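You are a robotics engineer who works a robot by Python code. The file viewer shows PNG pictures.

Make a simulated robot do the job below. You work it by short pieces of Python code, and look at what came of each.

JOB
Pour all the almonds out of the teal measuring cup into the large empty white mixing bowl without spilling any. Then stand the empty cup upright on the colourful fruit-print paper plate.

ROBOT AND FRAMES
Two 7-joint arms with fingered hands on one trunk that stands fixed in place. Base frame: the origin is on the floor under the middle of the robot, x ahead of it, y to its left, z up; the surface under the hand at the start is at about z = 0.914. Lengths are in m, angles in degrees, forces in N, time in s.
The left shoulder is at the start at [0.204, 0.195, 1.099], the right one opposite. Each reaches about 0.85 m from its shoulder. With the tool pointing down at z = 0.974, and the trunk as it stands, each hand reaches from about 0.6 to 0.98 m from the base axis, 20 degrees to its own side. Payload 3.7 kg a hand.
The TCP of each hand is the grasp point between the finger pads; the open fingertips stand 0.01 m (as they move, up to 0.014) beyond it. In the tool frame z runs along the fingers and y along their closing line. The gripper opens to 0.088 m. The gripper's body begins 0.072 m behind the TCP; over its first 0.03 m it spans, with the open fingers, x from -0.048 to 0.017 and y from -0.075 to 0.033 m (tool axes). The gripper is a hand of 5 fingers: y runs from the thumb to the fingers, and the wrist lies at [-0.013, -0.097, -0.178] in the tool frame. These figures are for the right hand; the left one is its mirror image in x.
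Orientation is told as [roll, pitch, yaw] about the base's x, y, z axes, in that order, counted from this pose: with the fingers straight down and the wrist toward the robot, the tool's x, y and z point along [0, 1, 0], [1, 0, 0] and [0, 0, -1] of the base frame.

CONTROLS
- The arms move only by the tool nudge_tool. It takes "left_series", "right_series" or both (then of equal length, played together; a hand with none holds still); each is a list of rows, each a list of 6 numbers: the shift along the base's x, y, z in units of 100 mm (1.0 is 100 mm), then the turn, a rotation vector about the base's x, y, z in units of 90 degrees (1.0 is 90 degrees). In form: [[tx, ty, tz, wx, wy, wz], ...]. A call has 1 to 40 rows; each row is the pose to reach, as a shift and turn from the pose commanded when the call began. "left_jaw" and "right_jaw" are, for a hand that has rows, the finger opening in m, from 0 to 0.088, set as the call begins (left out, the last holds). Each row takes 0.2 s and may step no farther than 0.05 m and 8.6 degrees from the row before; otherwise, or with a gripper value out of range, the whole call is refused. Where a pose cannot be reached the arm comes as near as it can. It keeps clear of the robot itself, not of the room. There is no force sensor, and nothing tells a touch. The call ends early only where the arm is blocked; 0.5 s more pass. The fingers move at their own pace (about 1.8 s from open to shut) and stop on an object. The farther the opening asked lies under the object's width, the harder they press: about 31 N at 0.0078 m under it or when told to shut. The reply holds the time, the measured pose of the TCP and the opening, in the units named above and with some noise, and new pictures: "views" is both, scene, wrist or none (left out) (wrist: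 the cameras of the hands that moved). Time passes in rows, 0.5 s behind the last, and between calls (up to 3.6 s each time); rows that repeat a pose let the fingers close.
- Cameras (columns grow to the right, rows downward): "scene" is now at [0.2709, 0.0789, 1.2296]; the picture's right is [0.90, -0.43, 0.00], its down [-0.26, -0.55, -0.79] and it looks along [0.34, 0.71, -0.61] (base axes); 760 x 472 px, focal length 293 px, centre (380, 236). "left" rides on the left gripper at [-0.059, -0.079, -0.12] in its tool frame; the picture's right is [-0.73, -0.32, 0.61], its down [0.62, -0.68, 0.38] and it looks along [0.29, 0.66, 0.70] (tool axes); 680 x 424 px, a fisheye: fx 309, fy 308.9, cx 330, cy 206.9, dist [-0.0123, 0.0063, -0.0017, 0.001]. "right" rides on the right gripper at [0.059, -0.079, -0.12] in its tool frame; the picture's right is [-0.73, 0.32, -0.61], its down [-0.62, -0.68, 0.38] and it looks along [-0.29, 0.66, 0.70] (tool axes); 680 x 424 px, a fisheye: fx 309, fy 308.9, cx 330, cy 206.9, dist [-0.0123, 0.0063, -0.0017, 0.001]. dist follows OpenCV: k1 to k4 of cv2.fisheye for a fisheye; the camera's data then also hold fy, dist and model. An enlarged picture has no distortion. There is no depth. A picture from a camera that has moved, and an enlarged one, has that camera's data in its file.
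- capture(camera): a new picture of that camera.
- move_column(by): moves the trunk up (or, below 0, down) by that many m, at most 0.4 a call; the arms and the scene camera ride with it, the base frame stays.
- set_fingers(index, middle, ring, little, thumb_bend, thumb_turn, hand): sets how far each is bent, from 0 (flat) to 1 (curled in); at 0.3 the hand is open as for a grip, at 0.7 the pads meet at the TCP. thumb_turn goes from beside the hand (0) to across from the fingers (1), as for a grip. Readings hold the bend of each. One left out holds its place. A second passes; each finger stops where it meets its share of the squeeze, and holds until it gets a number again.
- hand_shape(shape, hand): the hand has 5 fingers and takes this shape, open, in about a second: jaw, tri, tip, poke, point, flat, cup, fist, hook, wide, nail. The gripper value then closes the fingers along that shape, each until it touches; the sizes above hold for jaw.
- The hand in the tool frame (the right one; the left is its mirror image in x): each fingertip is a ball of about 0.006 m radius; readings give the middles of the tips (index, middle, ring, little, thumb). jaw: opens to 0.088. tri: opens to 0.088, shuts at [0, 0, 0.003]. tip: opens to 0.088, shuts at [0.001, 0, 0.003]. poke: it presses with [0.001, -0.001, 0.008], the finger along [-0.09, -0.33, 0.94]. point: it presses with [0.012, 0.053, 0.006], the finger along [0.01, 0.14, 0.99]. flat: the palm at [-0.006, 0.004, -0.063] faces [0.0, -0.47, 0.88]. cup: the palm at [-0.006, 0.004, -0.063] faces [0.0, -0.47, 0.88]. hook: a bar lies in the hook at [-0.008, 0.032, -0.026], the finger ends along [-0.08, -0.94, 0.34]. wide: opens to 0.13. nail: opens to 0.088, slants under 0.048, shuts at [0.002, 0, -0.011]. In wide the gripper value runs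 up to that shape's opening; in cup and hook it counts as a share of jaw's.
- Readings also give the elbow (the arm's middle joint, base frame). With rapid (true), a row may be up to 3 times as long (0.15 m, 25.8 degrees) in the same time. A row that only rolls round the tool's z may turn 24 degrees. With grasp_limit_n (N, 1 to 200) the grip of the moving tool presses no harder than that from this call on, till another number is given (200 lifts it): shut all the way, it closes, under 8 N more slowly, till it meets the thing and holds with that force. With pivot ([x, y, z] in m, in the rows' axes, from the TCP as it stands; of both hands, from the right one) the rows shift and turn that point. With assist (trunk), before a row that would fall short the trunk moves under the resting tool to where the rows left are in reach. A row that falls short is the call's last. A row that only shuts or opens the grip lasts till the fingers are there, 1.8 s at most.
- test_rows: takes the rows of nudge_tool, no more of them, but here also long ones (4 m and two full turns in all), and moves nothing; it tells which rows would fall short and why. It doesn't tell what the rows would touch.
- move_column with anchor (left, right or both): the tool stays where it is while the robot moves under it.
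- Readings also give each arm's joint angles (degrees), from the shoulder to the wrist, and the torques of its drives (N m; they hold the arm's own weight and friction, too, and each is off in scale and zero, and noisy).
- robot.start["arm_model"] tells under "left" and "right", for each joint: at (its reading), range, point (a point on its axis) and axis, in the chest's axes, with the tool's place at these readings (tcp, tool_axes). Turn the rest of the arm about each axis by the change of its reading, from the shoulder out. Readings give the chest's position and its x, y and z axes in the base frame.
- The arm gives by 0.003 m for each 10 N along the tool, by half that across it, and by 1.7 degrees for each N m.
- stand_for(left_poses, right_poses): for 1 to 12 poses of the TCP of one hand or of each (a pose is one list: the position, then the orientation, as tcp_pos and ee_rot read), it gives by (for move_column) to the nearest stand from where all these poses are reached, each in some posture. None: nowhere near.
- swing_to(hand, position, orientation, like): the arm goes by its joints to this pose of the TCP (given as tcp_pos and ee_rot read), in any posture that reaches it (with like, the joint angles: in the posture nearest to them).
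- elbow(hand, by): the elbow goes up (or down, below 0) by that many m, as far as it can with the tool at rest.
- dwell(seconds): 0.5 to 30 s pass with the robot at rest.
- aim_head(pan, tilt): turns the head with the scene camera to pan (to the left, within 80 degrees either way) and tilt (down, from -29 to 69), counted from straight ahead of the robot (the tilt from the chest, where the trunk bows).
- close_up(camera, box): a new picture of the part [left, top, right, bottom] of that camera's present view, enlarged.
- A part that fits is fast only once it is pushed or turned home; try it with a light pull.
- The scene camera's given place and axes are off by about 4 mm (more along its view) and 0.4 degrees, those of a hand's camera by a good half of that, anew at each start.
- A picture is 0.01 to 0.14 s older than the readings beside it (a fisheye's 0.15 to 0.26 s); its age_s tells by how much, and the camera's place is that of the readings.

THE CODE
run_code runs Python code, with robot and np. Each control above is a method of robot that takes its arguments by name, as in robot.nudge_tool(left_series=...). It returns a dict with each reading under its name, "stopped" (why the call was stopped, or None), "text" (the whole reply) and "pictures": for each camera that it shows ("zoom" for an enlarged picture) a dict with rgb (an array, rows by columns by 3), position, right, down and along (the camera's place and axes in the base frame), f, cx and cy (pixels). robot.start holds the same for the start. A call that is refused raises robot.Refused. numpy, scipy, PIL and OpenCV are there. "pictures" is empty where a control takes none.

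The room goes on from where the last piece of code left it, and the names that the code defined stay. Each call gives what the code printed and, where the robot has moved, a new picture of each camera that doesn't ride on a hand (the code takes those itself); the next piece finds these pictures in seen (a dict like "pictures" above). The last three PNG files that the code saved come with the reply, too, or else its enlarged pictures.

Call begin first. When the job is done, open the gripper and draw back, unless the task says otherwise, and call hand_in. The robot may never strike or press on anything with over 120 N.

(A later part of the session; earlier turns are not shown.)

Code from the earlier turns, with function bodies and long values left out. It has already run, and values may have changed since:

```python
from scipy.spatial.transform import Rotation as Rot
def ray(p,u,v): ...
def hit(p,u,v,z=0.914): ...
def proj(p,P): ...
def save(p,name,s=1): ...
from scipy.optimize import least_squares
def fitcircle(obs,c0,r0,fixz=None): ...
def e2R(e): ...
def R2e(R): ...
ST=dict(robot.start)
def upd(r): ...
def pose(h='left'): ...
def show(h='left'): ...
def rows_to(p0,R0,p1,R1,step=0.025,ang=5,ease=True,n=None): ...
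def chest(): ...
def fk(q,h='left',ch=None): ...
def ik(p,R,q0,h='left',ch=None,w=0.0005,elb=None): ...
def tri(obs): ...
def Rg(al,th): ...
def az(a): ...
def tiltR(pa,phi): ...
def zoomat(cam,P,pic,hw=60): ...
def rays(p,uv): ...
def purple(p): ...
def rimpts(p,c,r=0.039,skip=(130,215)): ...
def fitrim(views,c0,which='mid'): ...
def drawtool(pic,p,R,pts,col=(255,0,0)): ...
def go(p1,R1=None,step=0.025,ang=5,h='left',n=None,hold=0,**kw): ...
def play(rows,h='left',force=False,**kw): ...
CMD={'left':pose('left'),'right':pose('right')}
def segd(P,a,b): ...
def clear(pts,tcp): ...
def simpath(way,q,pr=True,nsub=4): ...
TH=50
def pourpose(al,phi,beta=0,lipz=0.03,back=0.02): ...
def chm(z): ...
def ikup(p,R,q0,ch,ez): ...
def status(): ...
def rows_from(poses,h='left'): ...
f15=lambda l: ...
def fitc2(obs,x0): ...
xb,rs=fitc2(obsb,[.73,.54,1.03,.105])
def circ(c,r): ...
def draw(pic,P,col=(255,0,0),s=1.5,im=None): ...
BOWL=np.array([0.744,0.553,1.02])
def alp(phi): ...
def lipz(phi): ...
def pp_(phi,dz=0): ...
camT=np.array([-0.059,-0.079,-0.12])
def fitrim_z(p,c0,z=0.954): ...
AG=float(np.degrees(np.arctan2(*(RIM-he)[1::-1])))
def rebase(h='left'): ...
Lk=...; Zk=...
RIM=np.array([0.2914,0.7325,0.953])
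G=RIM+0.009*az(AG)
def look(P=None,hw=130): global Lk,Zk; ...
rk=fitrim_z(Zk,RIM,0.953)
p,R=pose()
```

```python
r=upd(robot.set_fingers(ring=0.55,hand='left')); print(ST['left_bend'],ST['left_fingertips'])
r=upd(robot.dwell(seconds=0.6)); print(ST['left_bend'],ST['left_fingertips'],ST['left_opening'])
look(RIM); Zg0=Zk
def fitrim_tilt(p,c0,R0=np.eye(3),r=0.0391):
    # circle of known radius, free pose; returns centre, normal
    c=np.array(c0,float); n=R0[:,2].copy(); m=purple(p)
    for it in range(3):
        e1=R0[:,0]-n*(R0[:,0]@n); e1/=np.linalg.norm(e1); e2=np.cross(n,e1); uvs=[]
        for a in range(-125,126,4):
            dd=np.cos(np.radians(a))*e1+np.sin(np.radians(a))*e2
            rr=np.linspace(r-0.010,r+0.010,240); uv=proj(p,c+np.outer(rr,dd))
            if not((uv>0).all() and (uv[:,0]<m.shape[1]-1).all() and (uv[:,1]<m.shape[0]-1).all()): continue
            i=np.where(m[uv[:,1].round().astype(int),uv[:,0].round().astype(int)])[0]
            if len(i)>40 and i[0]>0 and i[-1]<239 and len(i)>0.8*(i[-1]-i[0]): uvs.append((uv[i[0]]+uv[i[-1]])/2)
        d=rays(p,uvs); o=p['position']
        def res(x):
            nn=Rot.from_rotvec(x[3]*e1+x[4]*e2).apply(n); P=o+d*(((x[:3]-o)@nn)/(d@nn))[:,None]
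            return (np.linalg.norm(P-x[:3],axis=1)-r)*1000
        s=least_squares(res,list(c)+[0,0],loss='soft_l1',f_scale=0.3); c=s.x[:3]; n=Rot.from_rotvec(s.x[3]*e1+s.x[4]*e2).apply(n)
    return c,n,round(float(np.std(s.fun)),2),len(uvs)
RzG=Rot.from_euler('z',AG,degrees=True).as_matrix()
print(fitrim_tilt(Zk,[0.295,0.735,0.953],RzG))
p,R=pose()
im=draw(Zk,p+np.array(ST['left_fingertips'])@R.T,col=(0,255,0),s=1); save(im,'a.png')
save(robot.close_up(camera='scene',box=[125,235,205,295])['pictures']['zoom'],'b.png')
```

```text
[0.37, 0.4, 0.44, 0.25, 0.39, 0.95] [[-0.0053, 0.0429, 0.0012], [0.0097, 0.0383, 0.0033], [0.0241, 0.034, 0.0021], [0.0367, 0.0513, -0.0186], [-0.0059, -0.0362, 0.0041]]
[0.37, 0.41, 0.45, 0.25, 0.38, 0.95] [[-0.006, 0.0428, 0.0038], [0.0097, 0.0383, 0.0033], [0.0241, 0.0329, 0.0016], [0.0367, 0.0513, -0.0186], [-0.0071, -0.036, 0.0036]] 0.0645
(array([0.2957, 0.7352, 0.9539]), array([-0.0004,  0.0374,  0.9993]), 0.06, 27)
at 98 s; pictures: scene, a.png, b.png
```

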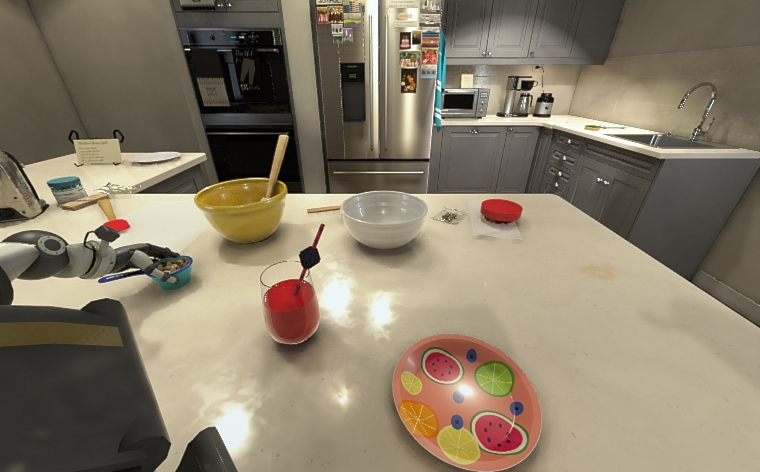

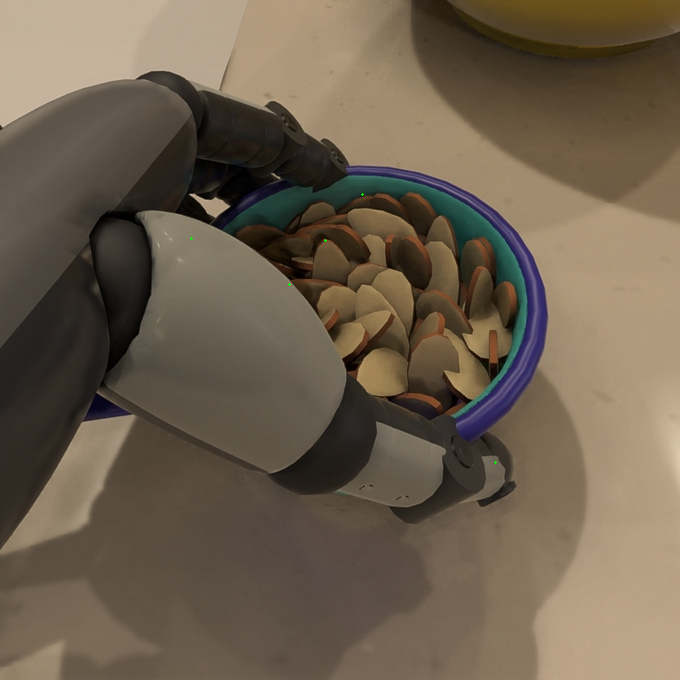

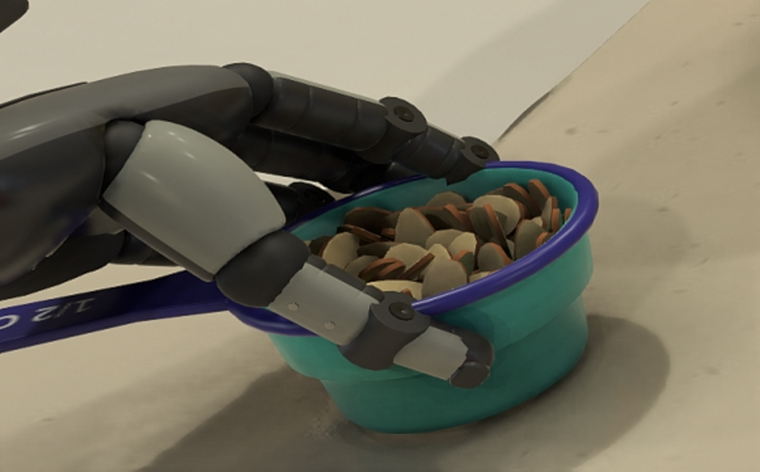

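```python
p,R=pose(); c,n,_,_=fitrim_tilt(Zk,[0.295,0.735,0.953],RzG)
C_T=R.T@(c-p); N_T=R.T@n; F_T=R.T@az(AG); print('cup in tool',C_T,N_T)
def cupcheck(pr=True):
    p,R=pose(); look(p+R@C_T)
    n0=R@N_T; f0=R@F_T; f0-=n0*(f0@n0); f0/=np.linalg.norm(f0)
    c,n,sd,k=fitrim_tilt(Zk,p+R@C_T,np.stack([f0,np.cross(n0,f0),n0],1))
    if pr: print('cup in tool',R.T@(c-p),R.T@n,'turned',round(np.degrees(np.arccos(min(1,n@n0))),1),'world',c,n,sd,k,'bend',ST['left_bend'])
    return c,n
rebase(); go(pose()[0]+[0,0,0.015],step=0.004); cupcheck()
upd(robot.dwell(seconds=3)); cupcheck(); save(Zk,'a.png')
save(robot.close_up(camera='scene',box=[85,225,215,300])['pictures']['zoom'],'b.png')
```

```text
cup in tool [-0.0022  0.0057 -0.0134] [-0.6322  0.0396 -0.7738]
stopped None t 99.4 left [0.2987, 0.728, 0.9566] [-40.1, -0.2, 67.3] open 0.0642 q [116.3, 134.4, -101.6, 89.7, 112.9, -33.0, 21.5] elbow [-0.0508, 0.453, 1.1304] chest [0.1416, 0.0, 1.16]
cup in tool [-0.003   0.0034 -0.0153] [-0.6383  0.055  -0.7678] turned 1.0 world [0.293  0.734  0.9702] [0.0141 0.0499 0.9987] 0.06 30 bend [0.37, 0.41, 0.45, 0.25, 0.38, 0.95]
cup in tool [-0.0025  0.004  -0.0142] [-0.633   0.0494 -0.7726] turned 0.6 world [0.2935 0.7344 0.9689] [0.0053 0.0476 0.9989] 0.07 33 bend [0.37, 0.41, 0.45, 0.25, 0.38, 0.95]
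at 102 s; pictures: scene, a.png, b.png
```

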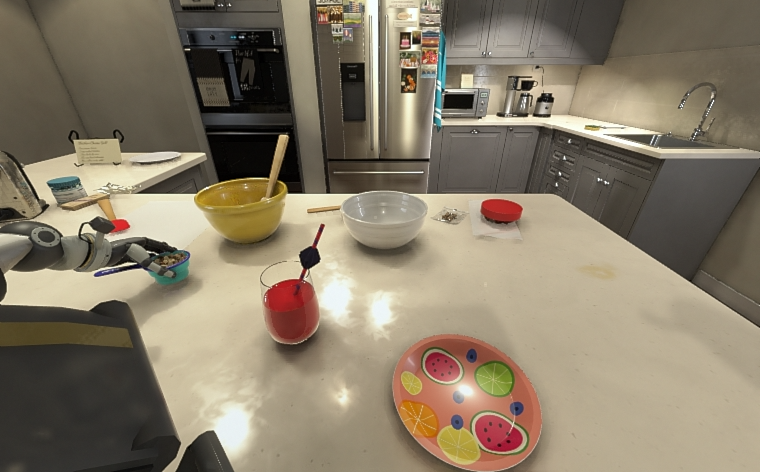

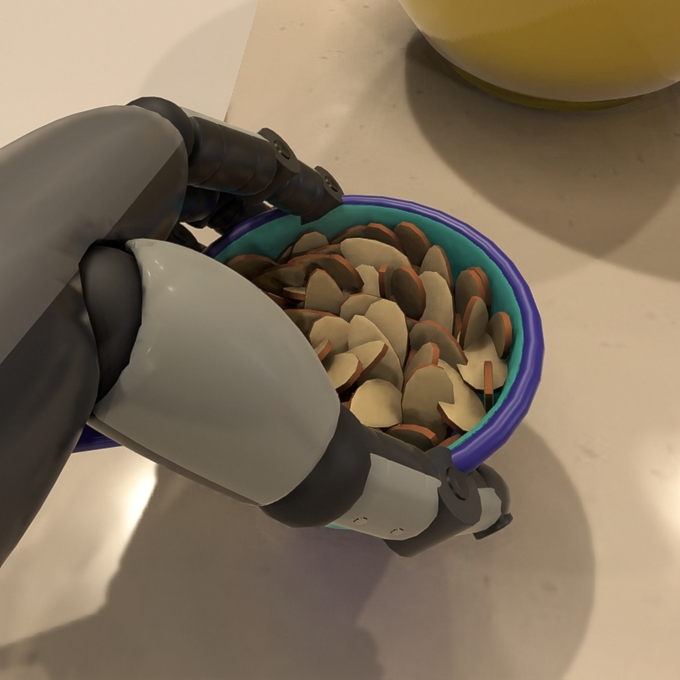

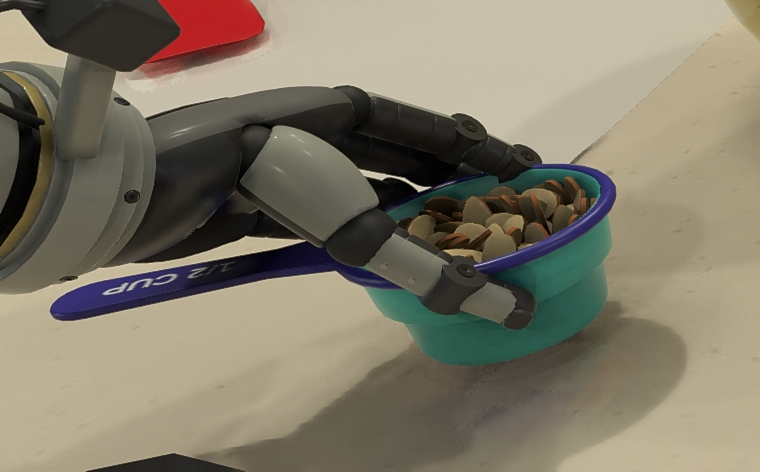

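```python
p,R=CMD['left']
go([0.305,0.715,1.14],step=0.012); status(); cupcheck()
go([0.40,0.66,1.15],Rg(-25,TH),step=0.012,ang=2); status(); cupcheck(); save(Zk,'a.png')
```

```text
stopped None t 107.3 left [0.3046, 0.7166, 1.1385] [-40.1, -0.2, 67.3] open 0.0638 q [99.4, 135.6, -71.2, 90.7, 115.7, -49.5, 33.7] elbow [-0.0508, 0.4475, 1.2093] chest [0.1416, 0.0001, 1.16]
   clear 0.316 wrist [0.152 0.675 1.266]
cup in tool [-0.0036  0.0033 -0.015 ] [-0.6389  0.0592 -0.767 ] turned 1.2 world [0.2995 0.7222 1.1523] [0.0165 0.0534 0.9984] 0.08 33 bend [0.37, 0.41, 0.45, 0.25, 0.38, 0.95]
stopped None t 110.6 left [0.3985, 0.6625, 1.1502] [-40.0, 0.4, 65.3] open 0.0638 q [88.4, 130.8, -63.8, 100.3, 108.2, -42.9, 52.3] elbow [-0.0143, 0.463, 1.2421] chest [0.1416, 0.0, 1.16]
   clear 0.255 wrist [0.246 0.626 1.278]
cup in tool [-0.0033  0.0029 -0.0149] [-0.6338  0.0675 -0.7705] turned 1.6 world [0.3934 0.6682 1.1637] [0.0223 0.0717 0.9972] 0.07 34 bend [0.37, 0.41, 0.45, 0.25, 0.38, 0.95]
at 111 s; pictures: scene, a.png
```

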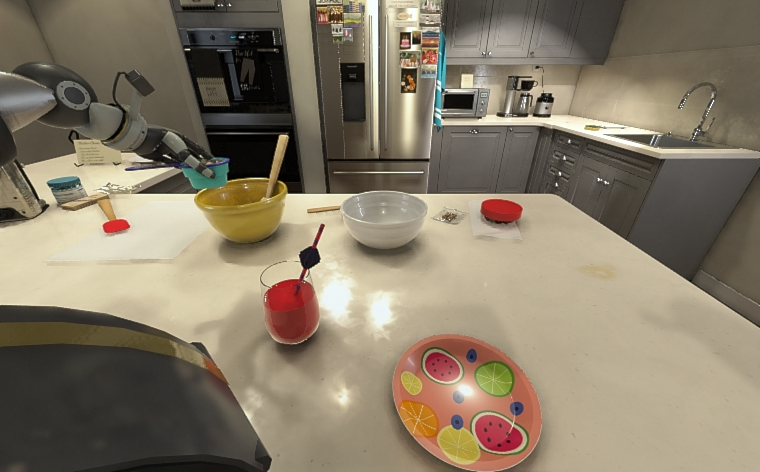

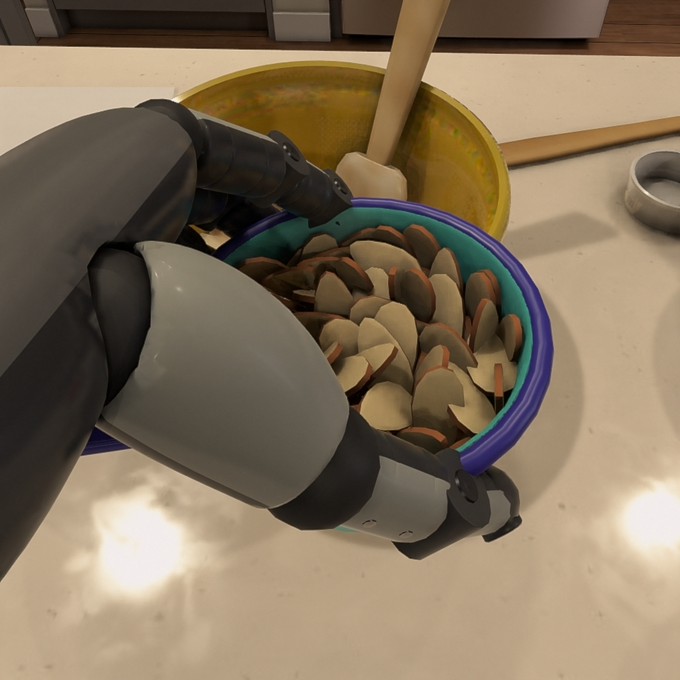

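```python
r=upd(robot.elbow(hand='left',by=0.075)); show()
go([0.56,0.625,1.15],Rg(-38,TH),step=0.012,ang=2); status(); cupcheck()
if ST['left_joint angles'][1]>105:
    go([0.70,0.595,1.13],Rg(-55,TH),step=0.012,ang=2); status(); cupcheck()
L9=robot.capture(camera='left')['pictures']['left']; save(draw(L9,circ(xb,xb[3])),'l.png')
```

```text
stopped None t 111.6 left [0.3986, 0.6625, 1.1501] [-40.0, 0.4, 65.4] open 0.0638 q [70.1, 137.1, -63.5, 100.2, 130.1, -29.6, 39.8] elbow [0.0015, 0.4411, 1.3123] chest [0.142, -0.0002, 1.1596]
stopped None t 116.1 left [0.5583, 0.6265, 1.1505] [-39.9, 0.2, 52.2] open 0.0639 q [49.3, 117.0, -35.5, 85.9, 124.4, -35.3, 41.5] elbow [0.1216, 0.4995, 1.2839] chest [0.142, 0.0, 1.1596]
   clear 0.247 wrist [0.402 0.626 1.278]
cup in tool [-0.0025  0.0047 -0.0117] [-0.6308  0.0503 -0.7743] turned 0.6 world [0.5568 0.6337 1.1611] [0.0229 0.0503 0.9985] 0.09 35 bend [0.37, 0.41, 0.45, 0.25, 0.38, 0.95]
stopped None t 120.4 left [0.6985, 0.5966, 1.1298] [-40.1, 0.2, 34.9] open 0.0637 q [-19.9, 114.2, 29.0, 51.9, 146.1, -46.2, 11.4] elbow [0.2776, 0.4945, 1.2493] chest [0.1423, -0.0005, 1.1609]
   clear 0.215 wrist [0.55  0.642 1.257]
cup in tool [-0.0038  0.0037 -0.0133] [-0.6329  0.0569 -0.7722] turned 1.0 world [0.6983 0.6034 1.1424] [0.0419 0.0454 0.9981] 0.06 32 bend [0.37, 0.41, 0.45, 0.25, 0.38, 0.95]
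at 122 s; pictures: scene, l.png
```

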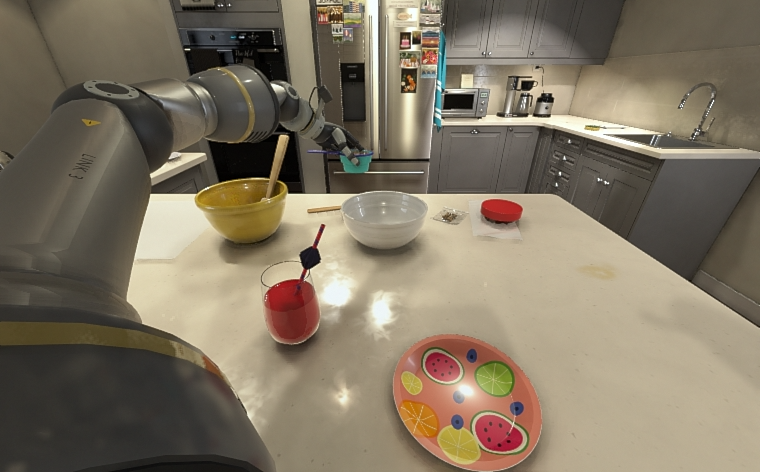

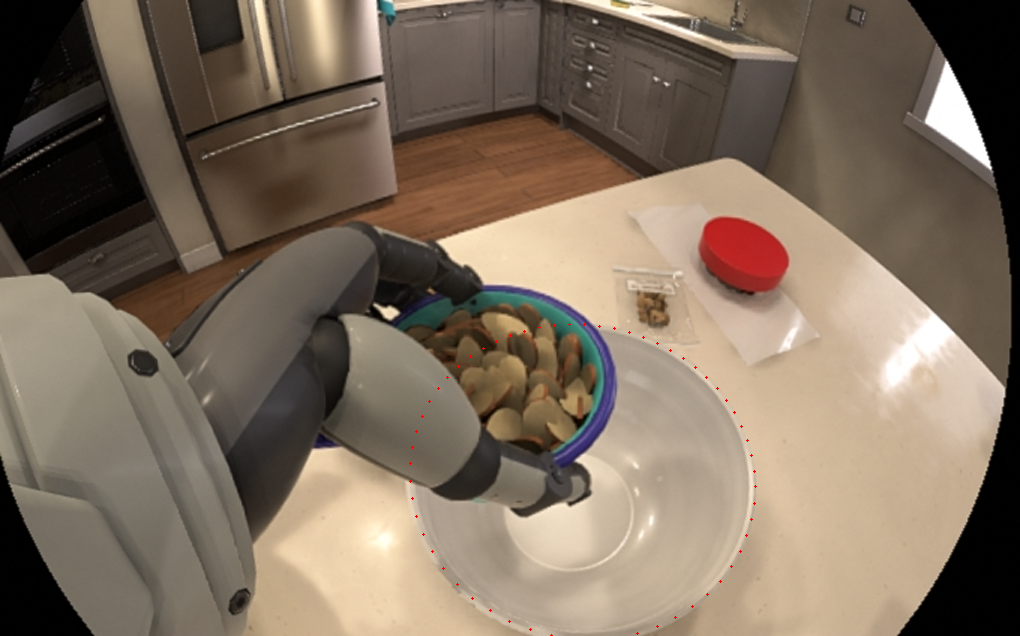

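```python
C_T=np.array([-0.003,0.004,-0.0135]); N_T=np.array([-0.633,0.055,-0.772]); N_T/=np.linalg.norm(N_T)
def lipz(phi): return np.interp(phi,[0,30,55,90,100,125,150],[0.075,0.038,0.008,0.008,0.018,0.062,0.105])
def pp_(phi,dz=0):
    al=alp(phi); R=tiltR(al,phi)@Rg(al,TH); lipT=C_T+0.039*(Rg(0,TH).T@az(0))
    return BOWL+[0,0,lipz(phi)+dz]-0.015*az(al)-R@lipT,R
rebase(); go(*pp_(0),step=0.008); status()
play(rows_from([pp_(phi) for phi in np.arange(2,50.1,2)])); status(); cupcheck()
save(Lk,'l.png',1.5)
save(robot.close_up(camera='scene',box=[300,140,460,260])['pictures']['zoom'],'b.png')
```

```text
stopped None t 128.4 left [0.7139, 0.5892, 1.0831] [-40.1, 0.1, 34.9] open 0.0635 q [-28.4, 113.0, 35.1, 53.2, 145.8, -41.3, 10.3] elbow [0.2885, 0.4945, 1.2259] chest [0.1434, 0.0004, 1.1589]
   clear 0.192 wrist [0.565 0.635 1.21 ]
stopped None t 134.6 left [0.7224, 0.5921, 1.0513] [10.2, 0.1, 25.2] open 0.0633 q [-26.6, 133.4, 14.1, 56.4, 116.6, -41.1, 17.8] elbow [0.3544, 0.4322, 1.2857] chest [0.1434, 0.0005, 1.1589]
   clear 0.163 wrist [0.642 0.534 1.226]
cup in tool [-0.0021  0.0013 -0.0141] [-0.6295  0.0614 -0.7746] turned 0.4 world [0.7255 0.5885 1.0648] [ 0.3788 -0.658   0.6507] 0.07 24 bend [0.37, 0.41, 0.46, 0.25, 0.38, 0.95]
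at 135 s; pictures: scene, l.png, b.png
```

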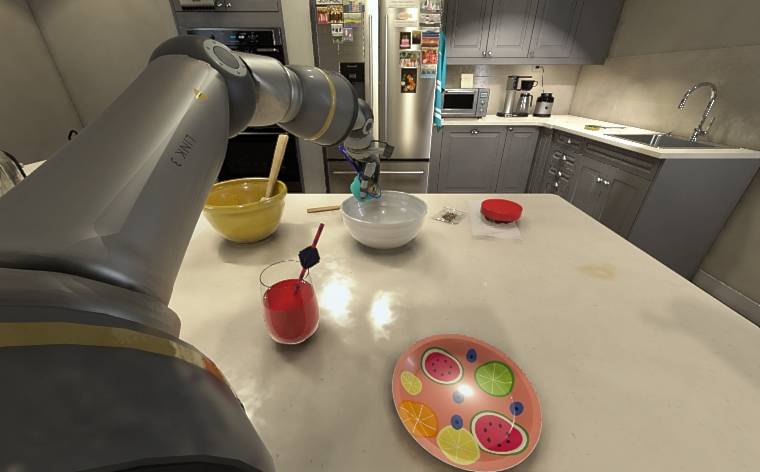

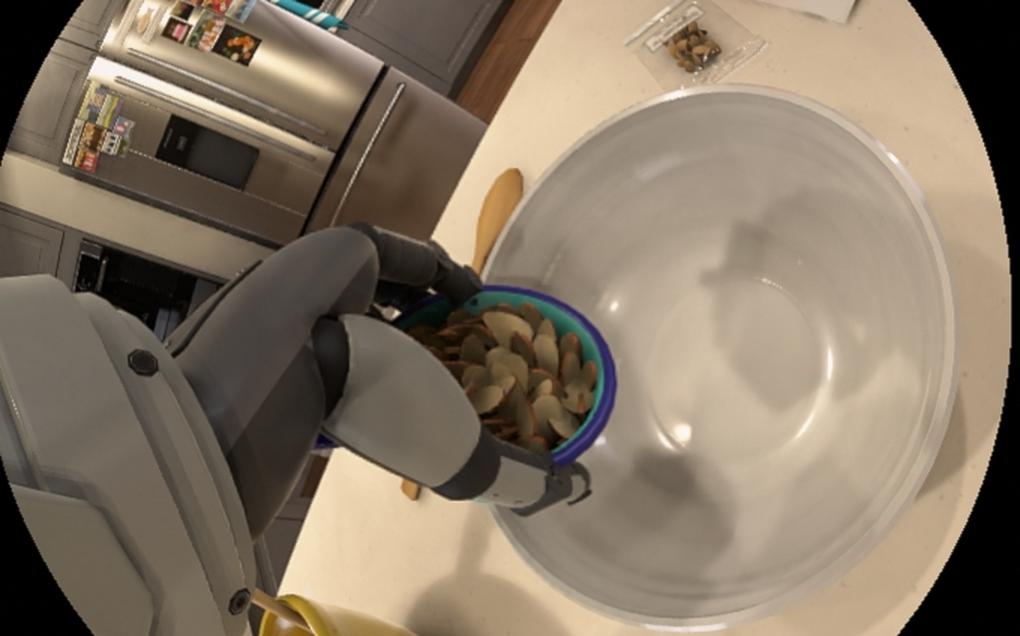

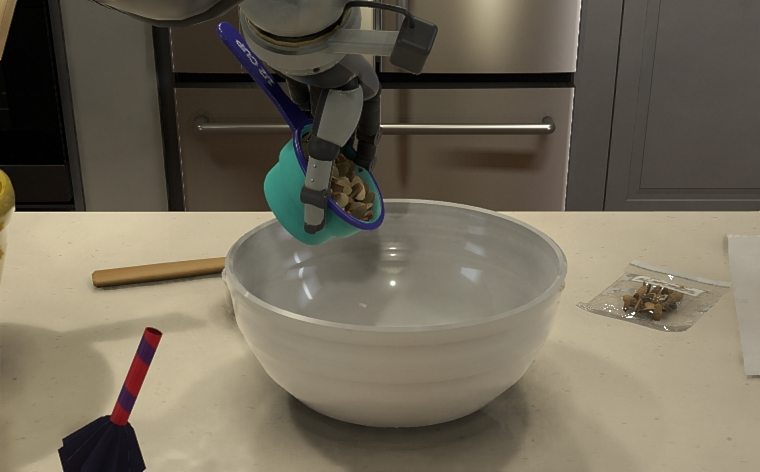

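```python
def shots():
    save(Lk,'l.png',1.5)
    save(robot.close_up(camera='scene',box=[300,140,460,260])['pictures']['zoom'],'b.png')
play(rows_from([pp_(phi) for phi in np.arange(51,80.1,1)])); status()
upd(robot.dwell(seconds=1)); cupcheck(); shots()
```

```text
stopped None t 141.8 left [0.7299, 0.582, 1.0571] [40.0, -0.2, 18.9] open 0.0634 q [-30.8, 136.7, 22.5, 64.0, 76.7, -52.1, 31.2] elbow [0.3789, 0.4136, 1.2826] chest [0.1421, -0.0002, 1.1601]
   clear 0.142 wrist [0.672 0.452 1.202]
Traceback (most recent call last):
  File "code39", line 6, in <module>
    upd(robot.dwell(seconds=1)); cupcheck(); shots()
                                 ~~~~~~~~^^
  File "code35", line 7, in cupcheck
    c,n,sd,k=fitrim_tilt(Zk,p+R@C_T,np.stack([f0,np.cross(n0,f0),n0],1))
             ~~~~~~~~~~~^^^^^^^^^^^^^^^^^^^^^^^^^^^^^^^^^^^^^^^^^^^^^^^^
  File "code34", line 16, in fitrim_tilt
    d=rays(p,uvs); o=p['position']
  File "code13", line 3, in rays
    uv=np.asarray(uv,float); x=(uv[:,0]-p['cx'])/p['f']; y=(uv[:,1]-p['cy'])/p['f']
                                ~~^^^^^
IndexError: too many indices for array: array is 1-dimensional, but 2 were indexed
at 145 s; pictures: scene, 178_zoom.png
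```

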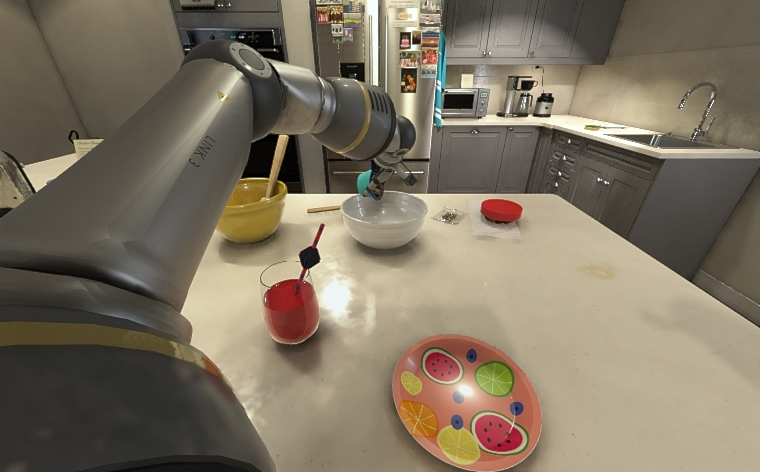

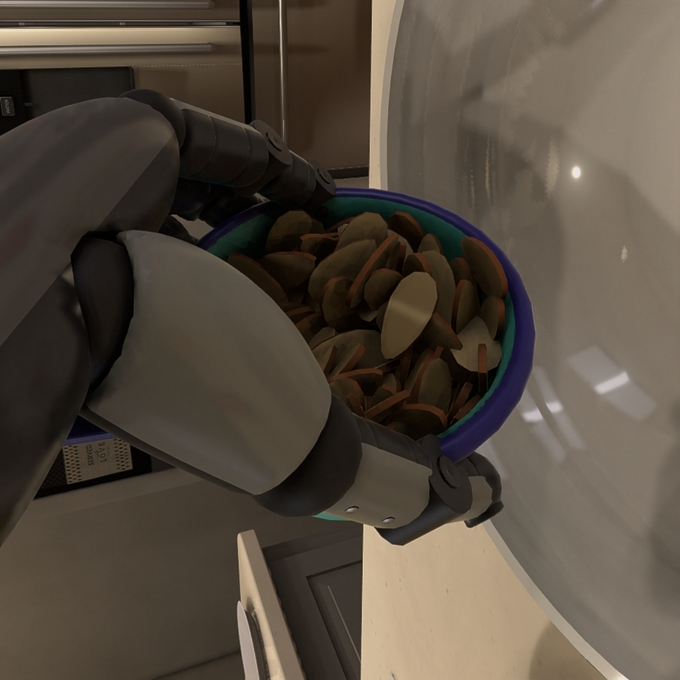

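```python
save(Lk,'a.png',1.5)
play(rows_from([pp_(phi) for phi in np.arange(80.7,100.1,0.7)])); status()
upd(robot.dwell(seconds=1)); look(); shots()
```

```text
stopped None t 152.6 left [0.7351, 0.572, 1.07] [59.6, -0.1, 15.2] open 0.0633 q [-34.4, 137.5, 28.0, 69.7, 54.8, -63.4, 34.0] elbow [0.3875, 0.4081, 1.2715] chest [0.1424, -0.0001, 1.1599]
   clear 0.124 wrist [0.68  0.404 1.171]
at 154 s; pictures: scene, a.png, l.png, b.png
```

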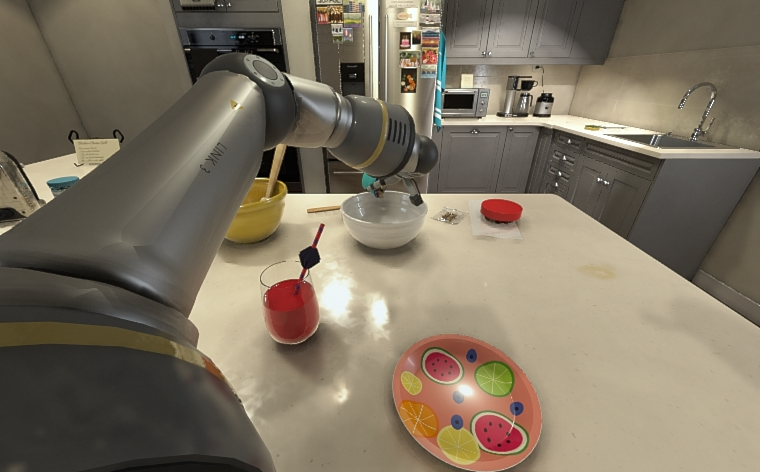

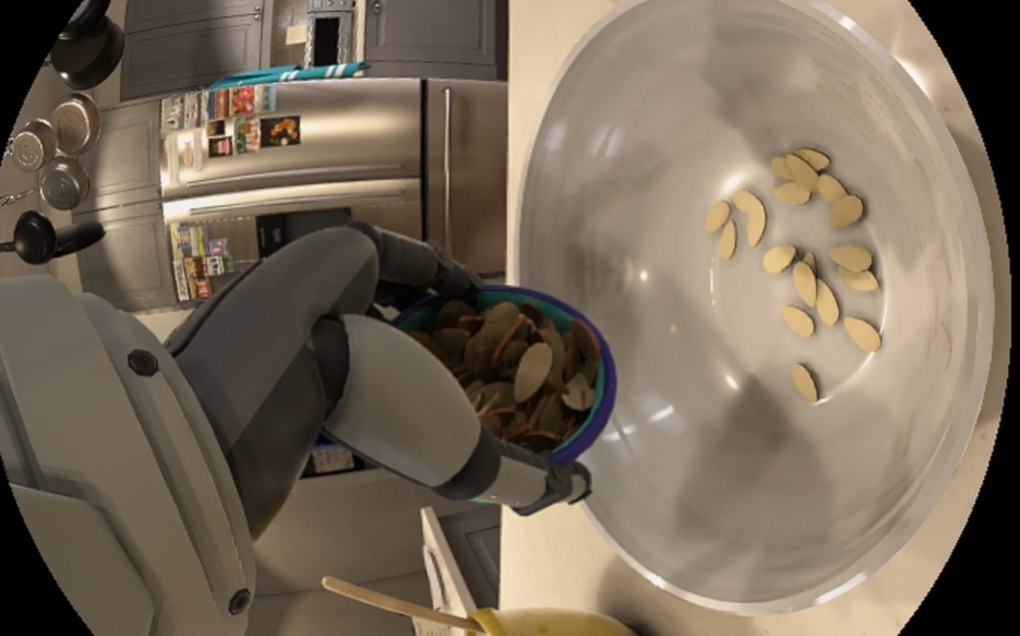

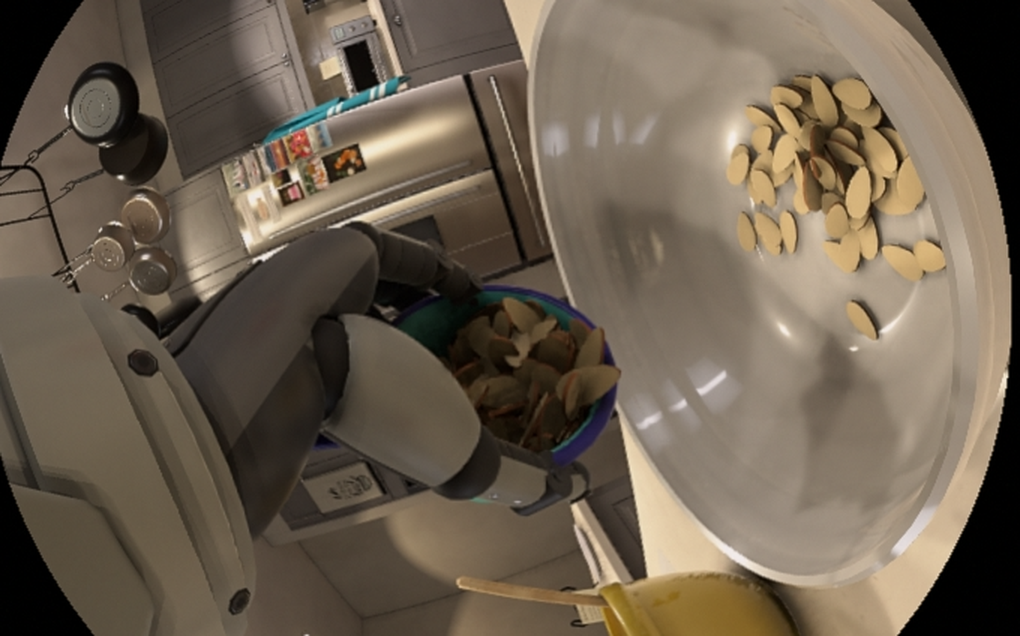

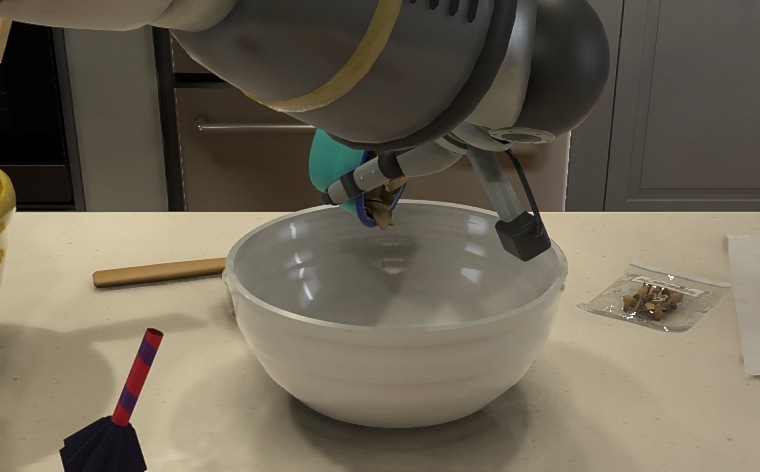

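```python
def lipz(phi): return np.interp(phi,[0,30,55,90,100,120,130,150],[0.075,0.038,0.008,0.008,0.018,0.04,0.06,0.105])
def camclear(p,R):
    c=p+R@camT; rr=np.hypot(*(c-BOWL)[:2]); return round(float(np.hypot(rr-0.107,c[2]-1.018)),3)
print([(phi,camclear(*pp_(phi))) for phi in (100,110,120,130,140,150)])
play(rows_from([pp_(phi) for phi in np.arange(100.5,120.1,0.5)])); status()
upd(robot.dwell(seconds=1)); look(); shots()
```

```text
[(100, 0.071), (110, 0.063), (120, 0.055), (130, 0.051), (140, 0.047), (150, 0.044)]
stopped None t 162.2 left [0.7379, 0.5619, 1.093] [79.9, 0.0, 14.0] open 0.0633 q [-39.8, 138.4, 33.2, 71.9, 36.8, -76.0, 30.3] elbow [0.4026, 0.4018, 1.2545] chest [0.1426, -0.0003, 1.1598]
   clear 0.106 wrist [0.686 0.37  1.137]
at 163 s; pictures: scene, l.png, b.png
```

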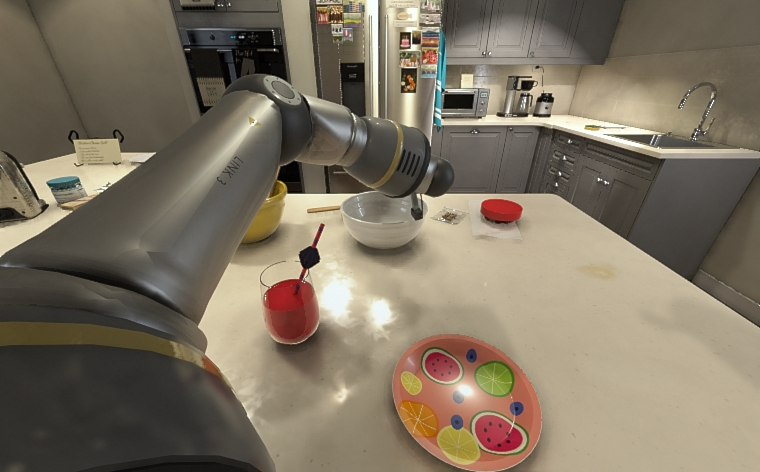

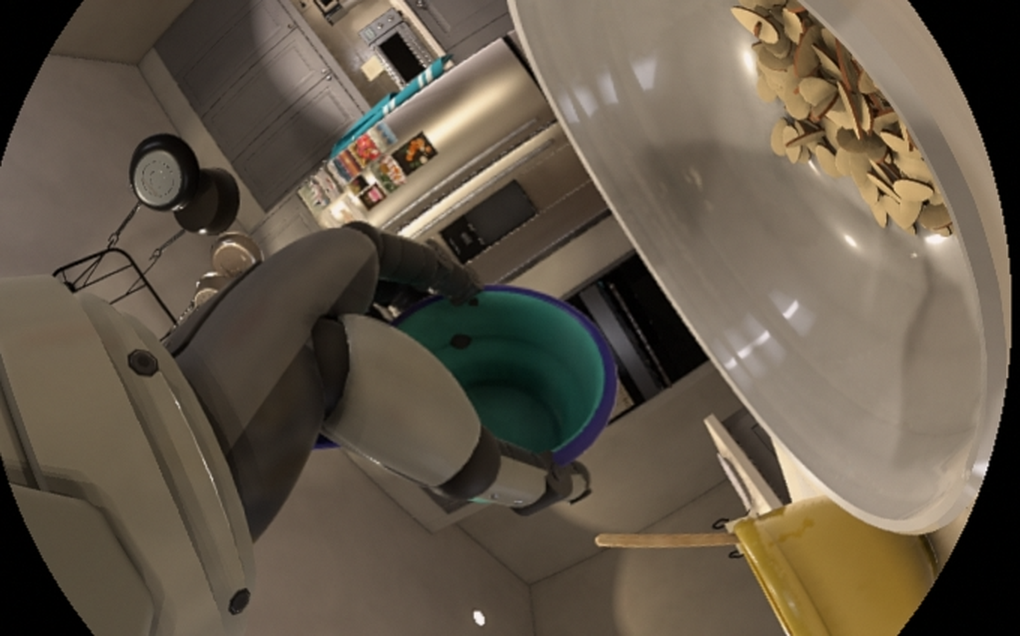

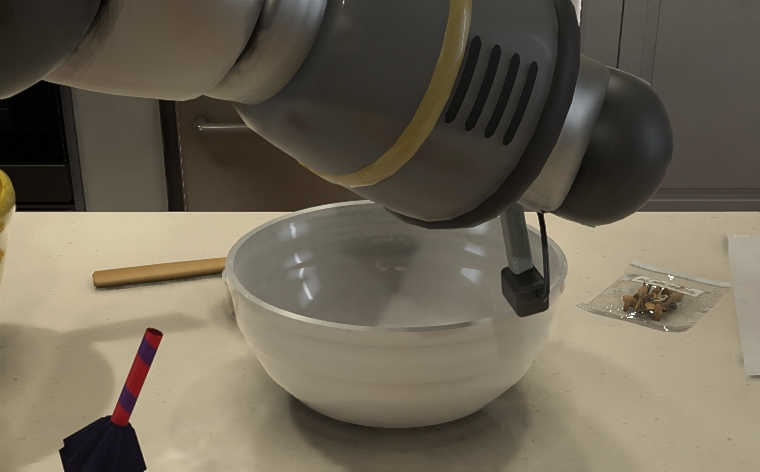

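```python
play(rows_from([pp_(phi) for phi in np.arange(121,138.1,1)])); status()
upd(robot.dwell(seconds=2)); look(hw=100)
save(np.clip((Zk['rgb']/255.)**0.6*255,0,255).astype(np.uint8),'a.png'); save(Lk,'l.png',1.5)
```

```text
stopped None t 167.3 left [0.7414, 0.5515, 1.1278] [98.2, 0.1, 12.6] open 0.0633 q [-41.9, 139.1, 33.9, 73.4, 22.6, -83.9, 24.1] elbow [0.4085, 0.399, 1.245] chest [0.1438, 0.0007, 1.1599]
   clear 0.097 wrist [0.686 0.357 1.116]
at 169 s; pictures: scene, a.png, l.png
```

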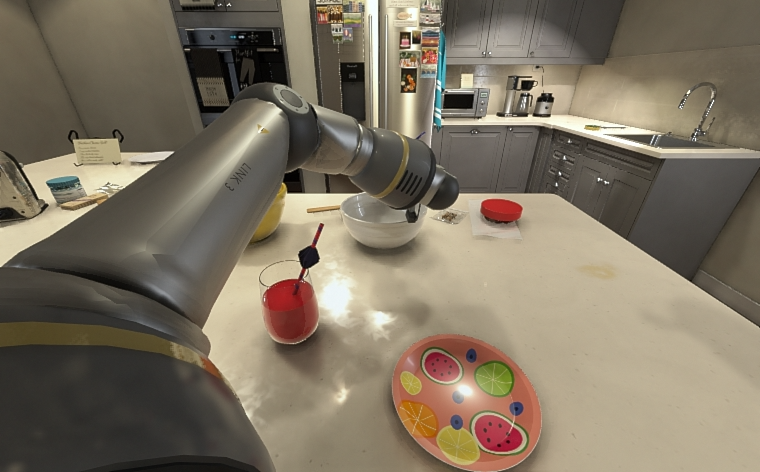

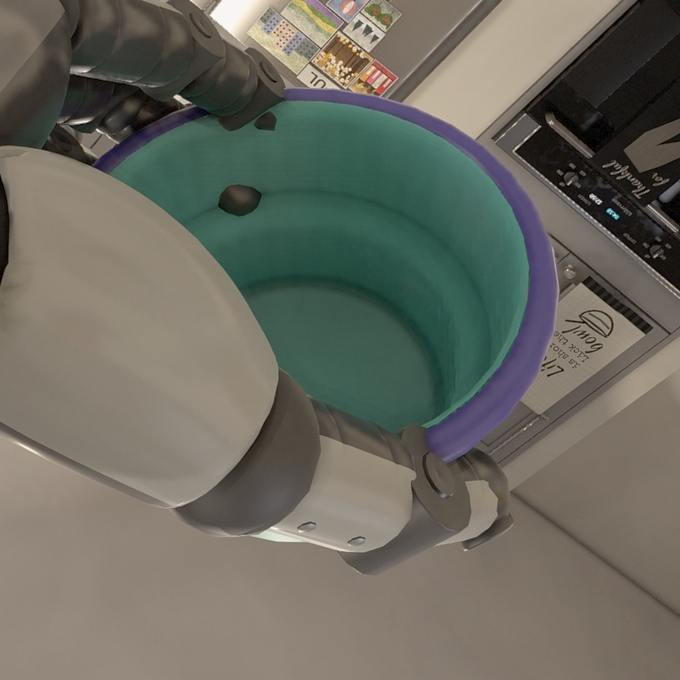

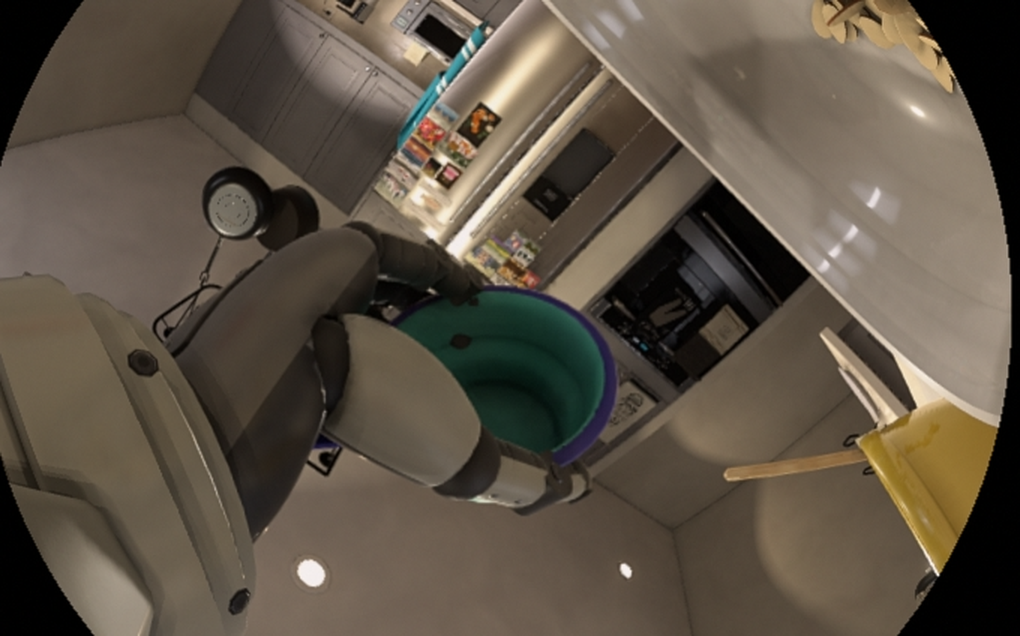

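```python
def back_(phi):
    p,R=pp_(phi); p[2]=1.135; return p,R
play(rows_from([back_(phi) for phi in np.arange(135,89,-3)])); status()
play(rows_from([back_(phi) for phi in np.arange(86,45,-4)])); status()
look(); save(Lk,'l.png',1.5)
play(rows_from([(back_(phi)[0]+[0,0,0.025*(46-phi)/46],back_(phi)[1]) for phi in np.arange(44,-1,-4)])); status()
look(); save(Lk,'a.png',1.5)
```

```text
stopped None t 172.9 left [0.731, 0.5784, 1.1344] [50.1, -0.1, 17.1] open 0.0629 q [-35.9, 129.9, 51.6, 64.2, 55.1, -71.1, 17.9] elbow [0.3704, 0.4359, 1.2596] chest [0.1436, 0.0007, 1.16]
   clear 0.146 wrist [0.677 0.427 1.259]
stopped None t 175.5 left [0.7203, 0.592, 1.1354] [5.9, 0.2, 25.9] open 0.0629 q [-38.2, 123.9, 66.3, 47.0, 86.4, -67.4, 13.9] elbow [0.3477, 0.4591, 1.2421] chest [0.1436, 0.0006, 1.16]
   clear 0.168 wrist [0.637 0.544 1.314]
stopped None t 178.4 left [0.7124, 0.5888, 1.16] [-39.9, 0.2, 35.1] open 0.0632 q [-43.0, 111.7, 79.0, 46.9, 113.7, -59.1, 22.6] elbow [0.3045, 0.4938, 1.2122] chest [0.1436, 0.0006, 1.16]
   clear 0.195 wrist [0.564 0.635 1.289]
at 178 s; pictures: scene, l.png, a.png
```

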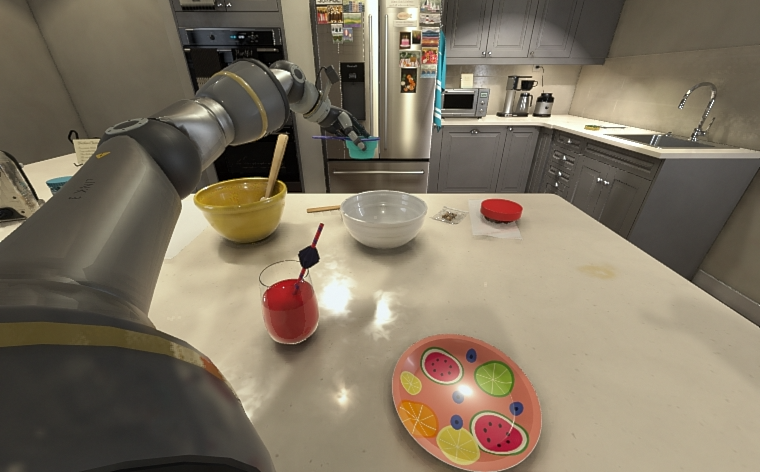

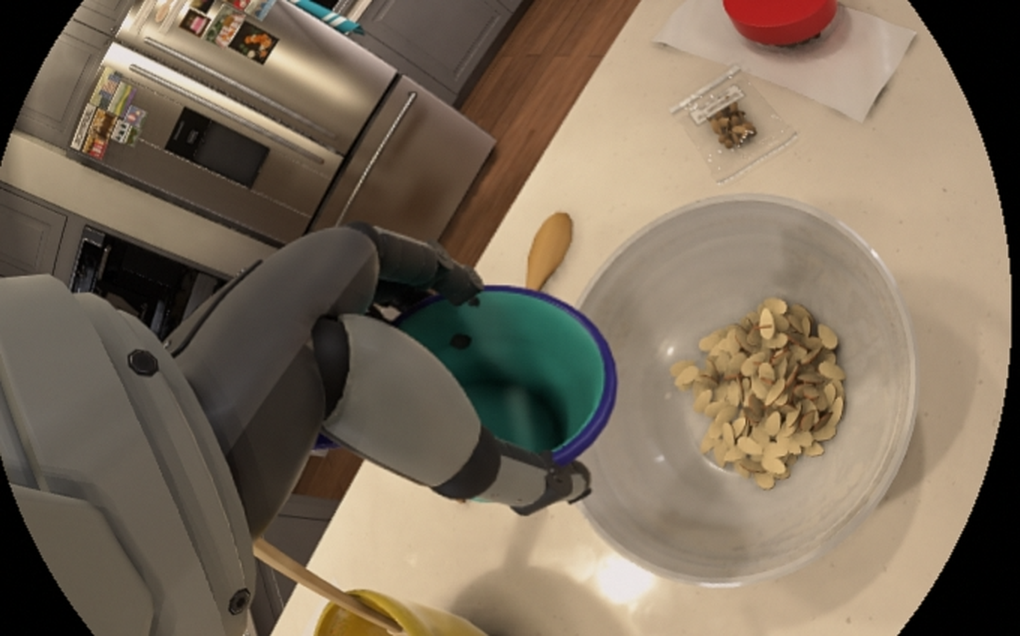

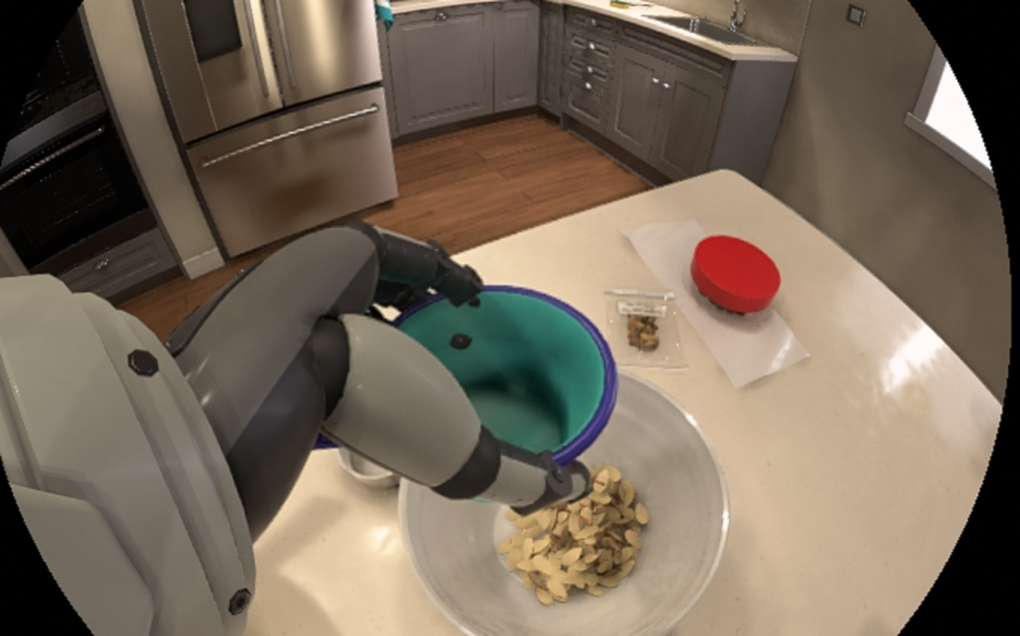

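```python
go([0.66,0.50,1.20],Rg(-60,TH),step=0.02); status()
r=upd(robot.elbow(hand='left',by=0.10)); show(); status()
r=upd(robot.move_column(by=0.10)); show(); status(); CMD={'left':pose('left'),'right':pose('right')}
PL=np.array([0.50,0.167,0.95])
for al in (-60,-75,-90):
    print(al); simpath([('now',)+pose(),('a',np.array([0.60,0.30,1.22]),Rg(al,TH)),('b',PL+[0.02,0,0.2],Rg(al,TH)),('c',PL+[0,0,0.1],Rg(al,TH)),('d',PL,Rg(al,TH))],np.array(ST['left_joint angles']))
r=upd(robot.aim_head(pan=25,tilt=40))
```

```text
stopped None t 180.4 left [0.6601, 0.5, 1.1989] [-39.7, 0.2, 30.1] open 0.0632 q [-34.7, 100.4, 82.1, 77.6, 101.4, -64.5, 41.7] elbow [0.2411, 0.5161, 1.1948] chest [0.1438, 0.0007, 1.1598]
   clear 0.218 wrist [0.515 0.559 1.33 ]
stopped None t 182.7 left [0.6601, 0.4988, 1.1998] [-39.7, 0.2, 30.1] open 0.0629 q [11.8, 115.4, 10.1, 77.5, 134.0, -45.2, 29.4] elbow [0.2178, 0.4909, 1.2948] chest [0.1433, 0.0003, 1.1612]
   clear 0.235 wrist [0.517 0.558 1.329]
stopped None t 184.4 left [0.663, 0.4989, 1.2971] [-40.0, 0.0, 30.2] open 0.0629 q [-34.9, 119.9, 40.0, 58.2, 133.6, -48.8, 26.2] elbow [0.2216, 0.4757, 1.3773] chest [0.0652, 0.0009, 1.2588]
   clear 0.293 wrist [0.516 0.559 1.427]
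-60
a [-15. 121.  18. 111.  85. -28.  93.] 0.0 elb [0.18 0.48 1.41] wr [0.45 0.36 1.35] clear 0.191
b [-31. 122.  34. 137.  43. -47. 143.] 0.0 elb [0.22 0.47 1.39] wr [0.37 0.23 1.28] clear 0.186
c [-52. 121.  35. 139.  17. -53. 155.] 0.0 elb [0.25 0.47 1.33] wr [0.35 0.23 1.18] clear 0.195
d [-65. 129.  29. 131.  -1. -53. 171.] 0.91 elb [0.3  0.44 1.3 ] wr [0.36 0.23 1.09] clear 0.155
-75
a [-22. 115.  28. 103. 114. -30.  51.] 0.0 elb [0.18 0.49 1.38] wr [0.47 0.39 1.35] clear 0.19
b [-31. 116.  34. 132.  54. -33. 116.] 0.0 elb [0.2  0.49 1.37] wr [0.39 0.26 1.28] clear 0.181
c [-54. 112.  40. 134.  24. -35. 132.] 0.0 elb [0.22 0.5  1.31] wr [0.37 0.26 1.18] clear 0.165
d [-65. 125.  29. 126. -13. -36. 168.] 0.0 elb [0.28 0.46 1.3 ] wr [0.37 0.26 1.08] clear 0.135
-90
a [-36. 113.  43.  93. 134. -41.  19.] 0.0 elb [0.2  0.49 1.35] wr [0.5  0.42 1.35] clear 0.192
b [-26. 120.  25. 124.  88. -15.  75.] 0.0 elb [0.2  0.48 1.39] wr [0.42 0.29 1.28] clear 0.176
c [-54. 111.  40. 127.  48. -18.  98.] 0.0 elb [0.21 0.5  1.3 ] wr [0.4  0.29 1.18] clear 0.132
d [-65. 122.  30. 119. -25. -17. 168.] 0.0 elb [0.27 0.47 1.29] wr [0.4  0.29 1.08] clear 0.105
at 186 s; pictures: scene
```

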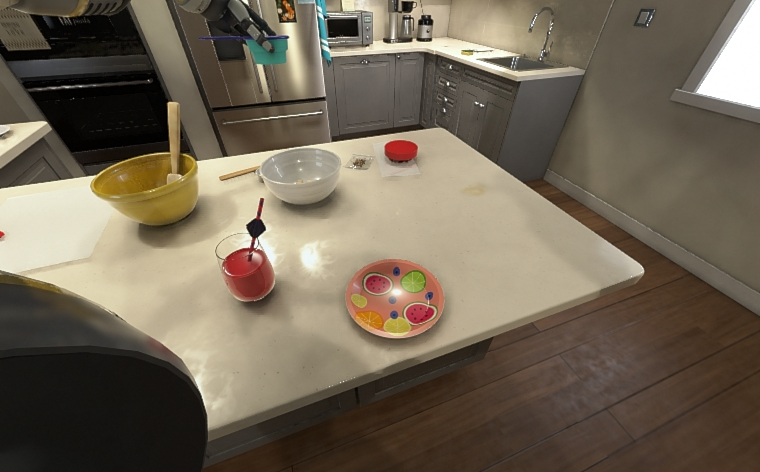

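```python
S5=seen['scene']
go([0.62,0.32,1.22],Rg(-70,TH),step=0.025); status()
La=robot.capture(camera='left')['pictures']['left']; save(La,'a.png',1.5)
go([0.53,0.19,1.14],Rg(-72,TH),step=0.02); status()
Lb=robot.capture(camera='left')['pictures']['left']; save(Lb,'b.png',1.5)
```

```text
stopped None t 188.4 left [0.6167, 0.3191, 1.2229] [-40.0, 0.2, 20.0] open 0.0629 q [-23.0, 117.8, 26.5, 99.1, 113.0, -28.8, 54.4] elbow [0.1864, 0.4848, 1.3886] chest [0.0637, -0.0001, 1.2594]
   clear 0.196 wrist [0.485 0.402 1.352]
stopped None t 191.6 left [0.5283, 0.191, 1.1434] [-40.0, 0.1, 18.3] open 0.0622 q [-25.8, 117.3, 25.9, 130.2, 51.5, -29.8, 119.8] elbow [0.1954, 0.4838, 1.3806] chest [0.0655, 0.0003, 1.2573]
   clear 0.186 wrist [0.399 0.278 1.272]
at 192 s; pictures: scene, a.png, b.png
```

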